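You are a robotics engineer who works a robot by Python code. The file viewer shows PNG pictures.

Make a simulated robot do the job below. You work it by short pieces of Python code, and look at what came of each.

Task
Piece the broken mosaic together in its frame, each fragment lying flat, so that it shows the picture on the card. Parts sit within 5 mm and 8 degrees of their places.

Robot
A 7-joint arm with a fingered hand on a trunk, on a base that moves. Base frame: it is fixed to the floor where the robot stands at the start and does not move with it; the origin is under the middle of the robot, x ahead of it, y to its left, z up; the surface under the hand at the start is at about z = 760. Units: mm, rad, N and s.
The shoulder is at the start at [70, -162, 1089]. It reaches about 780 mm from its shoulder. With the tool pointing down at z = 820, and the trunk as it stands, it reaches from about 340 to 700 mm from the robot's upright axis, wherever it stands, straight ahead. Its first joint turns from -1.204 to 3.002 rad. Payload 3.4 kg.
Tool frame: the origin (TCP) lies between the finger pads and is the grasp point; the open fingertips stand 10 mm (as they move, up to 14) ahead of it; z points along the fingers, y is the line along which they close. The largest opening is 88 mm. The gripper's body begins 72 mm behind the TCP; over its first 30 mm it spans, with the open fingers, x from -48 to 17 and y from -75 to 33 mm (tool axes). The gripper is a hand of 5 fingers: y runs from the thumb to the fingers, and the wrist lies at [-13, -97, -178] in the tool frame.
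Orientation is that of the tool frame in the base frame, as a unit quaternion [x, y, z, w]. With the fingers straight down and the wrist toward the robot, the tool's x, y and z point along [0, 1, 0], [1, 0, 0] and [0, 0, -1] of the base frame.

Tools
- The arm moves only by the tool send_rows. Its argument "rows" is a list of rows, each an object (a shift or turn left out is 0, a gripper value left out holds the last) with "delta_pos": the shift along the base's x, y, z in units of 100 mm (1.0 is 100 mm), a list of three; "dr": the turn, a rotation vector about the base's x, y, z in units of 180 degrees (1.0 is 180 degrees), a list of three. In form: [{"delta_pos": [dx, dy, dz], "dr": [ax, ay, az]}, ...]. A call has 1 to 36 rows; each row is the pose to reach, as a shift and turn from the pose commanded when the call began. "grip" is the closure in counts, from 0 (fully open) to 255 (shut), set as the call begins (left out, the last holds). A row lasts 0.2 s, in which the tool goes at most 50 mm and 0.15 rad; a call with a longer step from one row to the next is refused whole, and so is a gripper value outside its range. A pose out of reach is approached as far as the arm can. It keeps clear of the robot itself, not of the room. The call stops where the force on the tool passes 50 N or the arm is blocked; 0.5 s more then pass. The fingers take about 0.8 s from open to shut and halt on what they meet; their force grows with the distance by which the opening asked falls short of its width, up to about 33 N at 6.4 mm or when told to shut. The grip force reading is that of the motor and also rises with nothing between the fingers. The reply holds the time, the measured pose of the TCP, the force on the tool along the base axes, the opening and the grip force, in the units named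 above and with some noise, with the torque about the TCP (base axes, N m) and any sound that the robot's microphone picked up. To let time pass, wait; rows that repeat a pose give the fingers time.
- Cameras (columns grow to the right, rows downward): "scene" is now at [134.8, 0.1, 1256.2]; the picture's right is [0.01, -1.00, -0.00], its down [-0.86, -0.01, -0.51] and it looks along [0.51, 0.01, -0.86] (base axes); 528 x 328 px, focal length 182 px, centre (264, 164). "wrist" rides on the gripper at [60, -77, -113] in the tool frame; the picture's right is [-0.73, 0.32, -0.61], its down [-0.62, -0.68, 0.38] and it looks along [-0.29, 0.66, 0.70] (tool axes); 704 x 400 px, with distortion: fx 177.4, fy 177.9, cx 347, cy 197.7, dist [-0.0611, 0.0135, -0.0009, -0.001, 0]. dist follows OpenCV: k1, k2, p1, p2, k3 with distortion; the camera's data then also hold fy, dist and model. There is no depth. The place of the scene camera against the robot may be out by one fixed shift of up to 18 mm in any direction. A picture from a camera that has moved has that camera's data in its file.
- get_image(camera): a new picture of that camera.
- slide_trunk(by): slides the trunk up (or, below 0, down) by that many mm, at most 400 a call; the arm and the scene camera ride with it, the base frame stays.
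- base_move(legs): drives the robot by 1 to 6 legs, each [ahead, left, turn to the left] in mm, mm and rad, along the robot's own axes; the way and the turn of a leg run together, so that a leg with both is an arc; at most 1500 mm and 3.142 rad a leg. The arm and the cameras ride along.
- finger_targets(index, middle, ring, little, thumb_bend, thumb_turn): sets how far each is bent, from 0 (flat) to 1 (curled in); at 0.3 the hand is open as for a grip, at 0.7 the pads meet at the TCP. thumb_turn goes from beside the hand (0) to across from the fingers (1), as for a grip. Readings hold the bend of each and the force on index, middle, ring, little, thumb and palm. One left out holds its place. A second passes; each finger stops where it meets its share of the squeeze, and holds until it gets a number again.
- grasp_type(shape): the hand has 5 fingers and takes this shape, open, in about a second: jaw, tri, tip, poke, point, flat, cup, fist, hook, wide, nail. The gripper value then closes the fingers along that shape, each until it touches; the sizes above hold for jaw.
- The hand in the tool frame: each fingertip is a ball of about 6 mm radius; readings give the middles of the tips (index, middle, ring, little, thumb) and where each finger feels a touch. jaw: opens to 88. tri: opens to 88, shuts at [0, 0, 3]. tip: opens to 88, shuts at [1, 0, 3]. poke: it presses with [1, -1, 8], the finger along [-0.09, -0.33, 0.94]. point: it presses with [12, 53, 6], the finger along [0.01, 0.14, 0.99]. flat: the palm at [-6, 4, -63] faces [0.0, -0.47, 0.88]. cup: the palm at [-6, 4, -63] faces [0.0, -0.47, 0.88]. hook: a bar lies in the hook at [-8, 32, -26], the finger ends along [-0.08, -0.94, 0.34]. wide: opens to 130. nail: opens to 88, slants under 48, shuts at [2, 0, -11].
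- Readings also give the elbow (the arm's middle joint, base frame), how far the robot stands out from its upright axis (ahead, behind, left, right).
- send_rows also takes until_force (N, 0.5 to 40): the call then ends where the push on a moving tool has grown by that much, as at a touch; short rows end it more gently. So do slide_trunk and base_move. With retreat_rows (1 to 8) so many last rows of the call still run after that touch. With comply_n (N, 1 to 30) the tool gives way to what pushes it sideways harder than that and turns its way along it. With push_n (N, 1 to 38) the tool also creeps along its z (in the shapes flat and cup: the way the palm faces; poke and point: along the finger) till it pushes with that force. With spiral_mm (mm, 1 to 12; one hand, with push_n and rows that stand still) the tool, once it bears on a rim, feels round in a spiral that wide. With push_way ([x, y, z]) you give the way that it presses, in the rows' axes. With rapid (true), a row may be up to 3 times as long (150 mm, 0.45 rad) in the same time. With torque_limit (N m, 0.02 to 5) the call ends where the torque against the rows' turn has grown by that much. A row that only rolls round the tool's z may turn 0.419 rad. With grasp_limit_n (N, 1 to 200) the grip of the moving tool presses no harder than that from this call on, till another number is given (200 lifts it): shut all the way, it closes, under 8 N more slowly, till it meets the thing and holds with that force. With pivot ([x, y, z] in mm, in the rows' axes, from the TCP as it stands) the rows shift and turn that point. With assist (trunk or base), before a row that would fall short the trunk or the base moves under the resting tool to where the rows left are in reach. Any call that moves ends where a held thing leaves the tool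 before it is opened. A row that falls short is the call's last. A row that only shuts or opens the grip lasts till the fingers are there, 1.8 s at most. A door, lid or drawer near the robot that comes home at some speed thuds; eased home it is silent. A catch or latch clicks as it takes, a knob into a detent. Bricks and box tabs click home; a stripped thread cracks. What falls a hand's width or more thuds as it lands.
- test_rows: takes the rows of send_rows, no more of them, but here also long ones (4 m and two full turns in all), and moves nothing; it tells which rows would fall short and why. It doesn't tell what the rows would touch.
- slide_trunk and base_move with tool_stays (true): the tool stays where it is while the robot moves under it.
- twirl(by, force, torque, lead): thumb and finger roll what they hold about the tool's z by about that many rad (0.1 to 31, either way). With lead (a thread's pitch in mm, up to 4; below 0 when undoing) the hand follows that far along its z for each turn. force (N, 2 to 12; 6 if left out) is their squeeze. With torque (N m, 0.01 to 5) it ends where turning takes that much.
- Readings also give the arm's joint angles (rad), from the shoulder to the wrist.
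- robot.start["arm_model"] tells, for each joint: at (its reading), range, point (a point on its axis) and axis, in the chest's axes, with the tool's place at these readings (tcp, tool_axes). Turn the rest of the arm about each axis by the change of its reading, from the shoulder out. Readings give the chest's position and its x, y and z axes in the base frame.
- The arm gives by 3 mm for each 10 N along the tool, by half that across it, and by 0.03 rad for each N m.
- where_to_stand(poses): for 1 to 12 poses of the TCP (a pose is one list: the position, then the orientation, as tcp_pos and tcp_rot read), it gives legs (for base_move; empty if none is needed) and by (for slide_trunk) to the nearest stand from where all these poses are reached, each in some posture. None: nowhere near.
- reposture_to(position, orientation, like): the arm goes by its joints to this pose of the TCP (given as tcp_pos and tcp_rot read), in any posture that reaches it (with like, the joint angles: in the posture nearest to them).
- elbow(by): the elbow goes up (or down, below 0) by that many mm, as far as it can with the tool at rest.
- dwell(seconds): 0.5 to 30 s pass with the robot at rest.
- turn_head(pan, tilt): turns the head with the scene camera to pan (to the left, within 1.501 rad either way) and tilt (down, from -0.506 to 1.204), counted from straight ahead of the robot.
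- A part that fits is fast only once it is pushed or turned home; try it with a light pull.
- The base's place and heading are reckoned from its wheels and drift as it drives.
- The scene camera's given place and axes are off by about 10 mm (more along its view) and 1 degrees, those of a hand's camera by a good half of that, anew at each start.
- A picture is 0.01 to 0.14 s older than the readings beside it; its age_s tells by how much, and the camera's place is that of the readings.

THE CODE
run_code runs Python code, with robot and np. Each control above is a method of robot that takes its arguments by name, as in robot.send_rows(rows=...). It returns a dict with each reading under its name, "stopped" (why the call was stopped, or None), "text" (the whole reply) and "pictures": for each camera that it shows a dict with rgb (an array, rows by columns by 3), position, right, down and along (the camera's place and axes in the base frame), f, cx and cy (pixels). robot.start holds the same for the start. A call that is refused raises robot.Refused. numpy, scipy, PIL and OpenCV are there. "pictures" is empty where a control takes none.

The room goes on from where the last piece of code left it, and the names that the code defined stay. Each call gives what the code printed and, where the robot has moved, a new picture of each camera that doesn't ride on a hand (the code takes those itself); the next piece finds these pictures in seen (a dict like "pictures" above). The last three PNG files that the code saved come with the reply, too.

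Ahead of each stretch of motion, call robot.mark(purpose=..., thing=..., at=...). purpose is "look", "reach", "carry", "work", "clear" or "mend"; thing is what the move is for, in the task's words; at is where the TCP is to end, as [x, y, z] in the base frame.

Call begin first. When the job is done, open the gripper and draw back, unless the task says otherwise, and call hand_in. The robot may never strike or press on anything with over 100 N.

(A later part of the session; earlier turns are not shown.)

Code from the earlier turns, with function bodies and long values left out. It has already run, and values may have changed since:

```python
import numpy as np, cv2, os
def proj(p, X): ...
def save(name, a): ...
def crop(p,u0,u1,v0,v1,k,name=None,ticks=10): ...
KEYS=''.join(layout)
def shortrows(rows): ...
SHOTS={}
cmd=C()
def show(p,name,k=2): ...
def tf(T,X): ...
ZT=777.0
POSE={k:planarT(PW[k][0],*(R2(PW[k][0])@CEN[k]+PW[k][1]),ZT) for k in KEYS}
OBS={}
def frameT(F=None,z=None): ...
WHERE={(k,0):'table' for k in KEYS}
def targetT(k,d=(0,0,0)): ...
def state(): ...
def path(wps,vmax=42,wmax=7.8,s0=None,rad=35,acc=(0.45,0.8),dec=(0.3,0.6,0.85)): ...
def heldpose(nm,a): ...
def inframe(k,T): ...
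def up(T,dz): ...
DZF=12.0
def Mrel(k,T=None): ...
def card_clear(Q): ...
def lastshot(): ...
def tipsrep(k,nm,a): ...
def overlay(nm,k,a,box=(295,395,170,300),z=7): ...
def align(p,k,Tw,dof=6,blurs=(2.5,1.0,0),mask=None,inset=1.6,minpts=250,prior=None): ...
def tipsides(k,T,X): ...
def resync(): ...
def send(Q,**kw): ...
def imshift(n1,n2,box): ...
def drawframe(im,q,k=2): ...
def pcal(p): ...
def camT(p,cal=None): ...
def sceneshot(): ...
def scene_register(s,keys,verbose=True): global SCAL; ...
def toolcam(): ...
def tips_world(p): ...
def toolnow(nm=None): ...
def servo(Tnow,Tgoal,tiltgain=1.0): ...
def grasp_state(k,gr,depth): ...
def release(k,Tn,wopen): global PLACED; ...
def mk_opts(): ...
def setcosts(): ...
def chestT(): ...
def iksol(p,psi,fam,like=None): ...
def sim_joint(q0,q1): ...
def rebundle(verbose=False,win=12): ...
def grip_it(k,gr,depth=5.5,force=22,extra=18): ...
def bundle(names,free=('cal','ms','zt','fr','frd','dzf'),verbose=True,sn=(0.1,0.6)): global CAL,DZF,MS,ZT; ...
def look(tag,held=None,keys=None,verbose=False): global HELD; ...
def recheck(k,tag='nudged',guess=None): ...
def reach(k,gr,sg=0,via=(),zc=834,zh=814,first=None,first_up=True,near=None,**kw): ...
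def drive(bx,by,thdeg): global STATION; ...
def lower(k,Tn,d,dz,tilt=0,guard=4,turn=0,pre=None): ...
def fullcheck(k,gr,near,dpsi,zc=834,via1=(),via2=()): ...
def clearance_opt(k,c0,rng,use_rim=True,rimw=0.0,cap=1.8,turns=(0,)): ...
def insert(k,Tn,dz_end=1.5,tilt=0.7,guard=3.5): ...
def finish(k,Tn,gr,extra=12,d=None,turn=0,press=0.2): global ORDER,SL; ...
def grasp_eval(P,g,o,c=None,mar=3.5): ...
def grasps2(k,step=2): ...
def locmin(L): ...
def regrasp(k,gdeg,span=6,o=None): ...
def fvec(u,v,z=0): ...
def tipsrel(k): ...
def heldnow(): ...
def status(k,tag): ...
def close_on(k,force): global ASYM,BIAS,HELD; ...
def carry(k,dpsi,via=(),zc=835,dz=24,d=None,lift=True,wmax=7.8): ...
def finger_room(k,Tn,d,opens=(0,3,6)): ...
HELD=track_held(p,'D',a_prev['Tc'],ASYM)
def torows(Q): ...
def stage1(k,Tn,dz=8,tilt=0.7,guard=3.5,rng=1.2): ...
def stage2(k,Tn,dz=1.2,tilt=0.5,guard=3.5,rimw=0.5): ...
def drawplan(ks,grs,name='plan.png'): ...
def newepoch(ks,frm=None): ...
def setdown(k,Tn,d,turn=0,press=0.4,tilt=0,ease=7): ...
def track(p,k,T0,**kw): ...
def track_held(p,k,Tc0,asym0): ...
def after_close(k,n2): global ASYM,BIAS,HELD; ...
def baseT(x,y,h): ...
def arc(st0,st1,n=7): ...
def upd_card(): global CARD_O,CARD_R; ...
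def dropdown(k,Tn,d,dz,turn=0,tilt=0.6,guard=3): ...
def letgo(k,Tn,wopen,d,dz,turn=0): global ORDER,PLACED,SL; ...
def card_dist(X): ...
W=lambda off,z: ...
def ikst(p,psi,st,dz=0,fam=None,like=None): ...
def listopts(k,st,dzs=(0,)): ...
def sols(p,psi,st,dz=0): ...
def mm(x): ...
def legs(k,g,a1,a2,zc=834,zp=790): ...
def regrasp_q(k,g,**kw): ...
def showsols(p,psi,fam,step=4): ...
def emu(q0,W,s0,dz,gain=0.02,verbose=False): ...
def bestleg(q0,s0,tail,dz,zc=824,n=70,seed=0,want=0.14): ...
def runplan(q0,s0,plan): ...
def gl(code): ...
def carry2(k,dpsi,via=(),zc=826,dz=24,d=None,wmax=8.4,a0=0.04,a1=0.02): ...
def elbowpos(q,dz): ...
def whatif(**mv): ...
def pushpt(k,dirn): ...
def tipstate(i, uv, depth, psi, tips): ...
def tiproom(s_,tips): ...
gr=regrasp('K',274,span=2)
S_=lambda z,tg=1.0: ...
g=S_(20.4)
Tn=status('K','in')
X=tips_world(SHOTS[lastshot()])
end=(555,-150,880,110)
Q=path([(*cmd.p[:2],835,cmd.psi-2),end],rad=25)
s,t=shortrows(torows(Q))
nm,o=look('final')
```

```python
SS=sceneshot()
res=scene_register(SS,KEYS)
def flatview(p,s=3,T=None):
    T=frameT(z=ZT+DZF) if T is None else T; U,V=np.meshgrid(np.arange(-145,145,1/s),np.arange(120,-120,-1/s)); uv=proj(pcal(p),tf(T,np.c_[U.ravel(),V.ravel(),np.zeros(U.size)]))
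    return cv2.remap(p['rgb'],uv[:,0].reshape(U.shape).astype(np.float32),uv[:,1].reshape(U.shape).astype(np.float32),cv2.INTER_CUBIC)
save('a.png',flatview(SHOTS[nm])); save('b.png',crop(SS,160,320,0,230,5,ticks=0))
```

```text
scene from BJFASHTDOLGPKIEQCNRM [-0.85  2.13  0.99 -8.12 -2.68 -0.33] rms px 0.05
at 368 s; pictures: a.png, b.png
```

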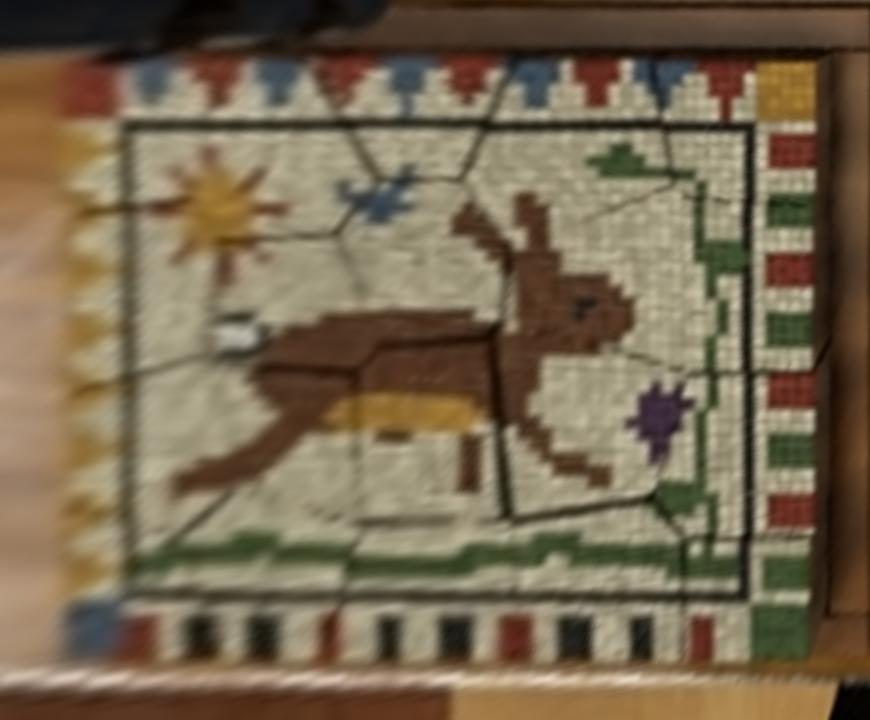

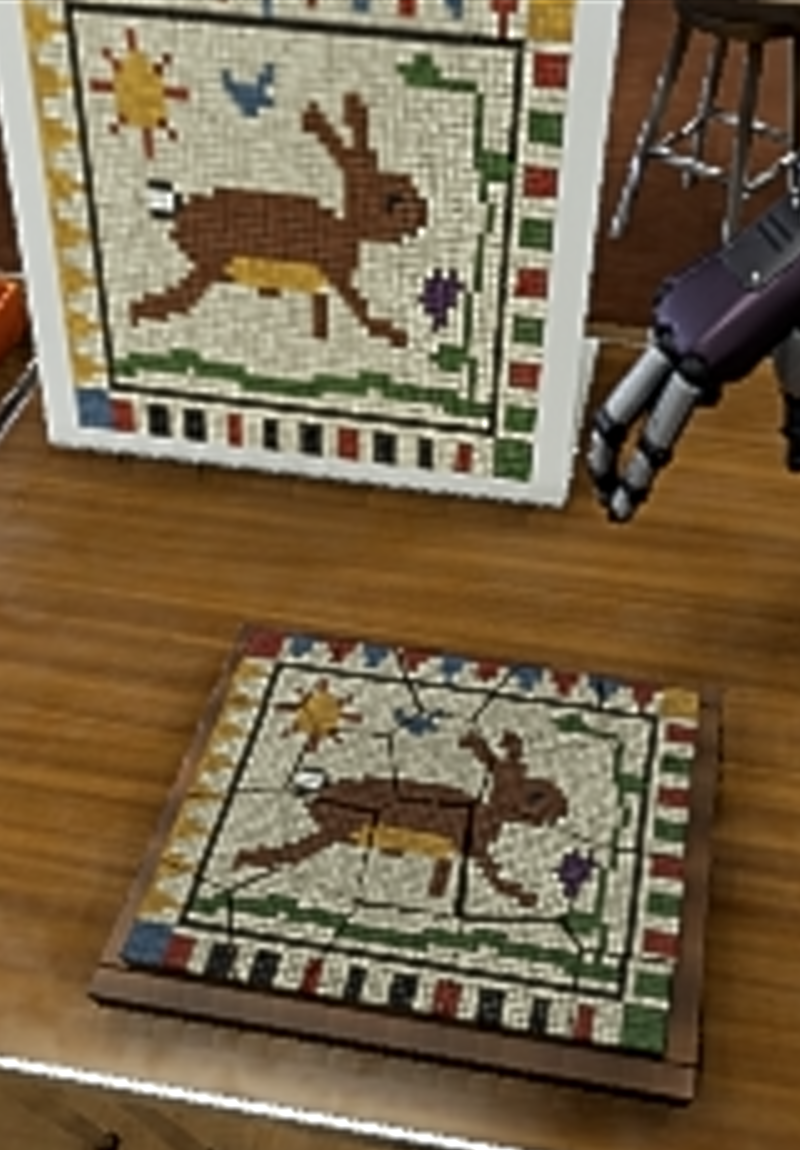

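```python
D_=[]
for k in KEYS:
    M=Mrel(k,res[k]['T']); best=max([(kk,a_) for kk,a_ in OBS.items() if kk[1]==k and WHERE[kk[1:]]=='frame' and int(kk[0].split('_')[-1])>=113],key=lambda x:x[1]['frac']/x[1]['mmpx']**2)
    print(k,inframe(k,res[k]['T'])[:28],'| close view',best[0][0],inframe(k,heldpose(best[0][0],best[1])).split('turn')[1][6:])
print(cmd.last['width'],cmd.last['tcp_pos'])
```

```text
B d=(-0.92, 0.72) turn -0.08 d | close view Jin_121  dz 0.05 tilt [ 0.2 -0.2]
J d=(-1.01, 0.57) turn -0.06 d | close view Kfree_127  dz -0.16 tilt [ 0.3 -0. ]
F d=(0.28, 1.19) turn -0.30 dz | close view Kover_125  dz -0.26 tilt [ 0.3 -0.1]
A d=(1.35, 0.45) turn 0.79 dz  | close view Kfree_127 dz -0.16 tilt [0.2 0.3]
S d=(2.14, -0.07) turn -0.08 d | close view Kover_125  dz -0.07 tilt [-0.5  0.4]
Traceback (most recent call last):
  File "code229", line 3, in <module>
    M=Mrel(k,res[k]['T']); best=max([(kk,a_) for kk,a_ in OBS.items() if kk[1]==k and WHERE[kk[1:]]=='frame' and int(kk[0].split('_')[-1])>=113],key=lambda x:x[1]['frac']/x[1]['mmpx']**2)
                                                                                                                 ~~~^^^^^^^^^^^^^^^^^^^^^^
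ValueError: invalid literal for int() with base 10: 'H8'
at 368 s; pictures: none, as the robot has not moved
```

```python
late=list(SHOTS)[-17:]
for k in KEYS:
    best=max([(kk,a_) for kk,a_ in OBS.items() if kk[1]==k and WHERE[kk[1:]]=='frame' and kk[0] in late],key=lambda x:x[1]['frac']/x[1]['mmpx']**2)
    print(k,inframe(k,res[k]['T']).split(' dz')[0],'| close view',best[0][0],'dz'+inframe(k,heldpose(best[0][0],best[1])).split('dz')[1])
print(cmd.last['width'],cmd.last['tcp_pos'])
```

```text
B d=(-0.92, 0.72) turn -0.08 | close view Jin_121 dz 0.05 tilt [ 0.2 -0.2]
J d=(-1.01, 0.57) turn -0.06 | close view Kfree_127 dz -0.16 tilt [ 0.3 -0. ]
F d=(0.28, 1.19) turn -0.30 | close view Kover_125 dz -0.26 tilt [ 0.3 -0.1]
A d=(1.35, 0.45) turn 0.79 | close view Kfree_127 dz -0.16 tilt [0.2 0.3]
S d=(2.14, -0.07) turn -0.08 | close view Kover_125 dz -0.07 tilt [-0.5  0.4]
H d=(-0.22, 0.15) turn -0.11 | close view Jin_121 dz -0.05 tilt [-0.2 -0.3]
T d=(0.58, 0.15) turn -0.37 | close view Jin_121 dz 0.40 tilt [0.8 0.4]
D d=(0.81, 1.16) turn 0.66 | close view Kfree_127 dz 0.25 tilt [-0.2  0.1]
O d=(1.63, 1.05) turn 0.20 | close view Kfree_127 dz -0.05 tilt [-0.8 -0.2]
L d=(1.32, 0.06) turn -0.16 | close view Kfree_127 dz -0.10 tilt [-0.2  0.4]
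G d=(-0.50, -0.13) turn -0.94 | close view Jin_121 dz -0.05 tilt [-0.7  0.8]
P d=(-1.18, -0.60) turn -0.96 | close view Jover_120 dz -0.21 tilt [0.4 0.2]
K d=(-0.49, -0.10) turn -2.49 | close view Kfree_127 dz 0.01 tilt [-0.5  0.1]
I d=(2.63, 1.02) turn -1.60 | close view Kfree_127 dz 0.02 tilt [-0.1 -0.1]
E d=(1.95, -0.74) turn 0.02 | close view Kfree_127 dz -0.25 tilt [-0.1  0. ]
Q d=(-0.50, -0.25) turn -0.59 | close view roomK_117 dz 0.03 tilt [-0.  -0.1]
C d=(0.04, -0.85) turn -0.19 | close view roomK_117 dz 0.06 tilt [0.3 0.2]
N d=(0.27, -1.23) turn -0.21 | close view roomK_117 dz -0.35 tilt [-0.2  0.3]
R d=(0.17, -1.54) turn -0.17 | close view roomK_117 dz -0.22 tilt [ 0.  -0.1]
M d=(0.46, -1.67) turn -0.08 | close view roomK_117 dz -0.12 tilt [0.1 0.2]
83.2 [554.9, -151.1, 881.6]
at 368 s; pictures: none, as the robot has not moved
```

Request:
hand_in()

```text
Handed in.
```

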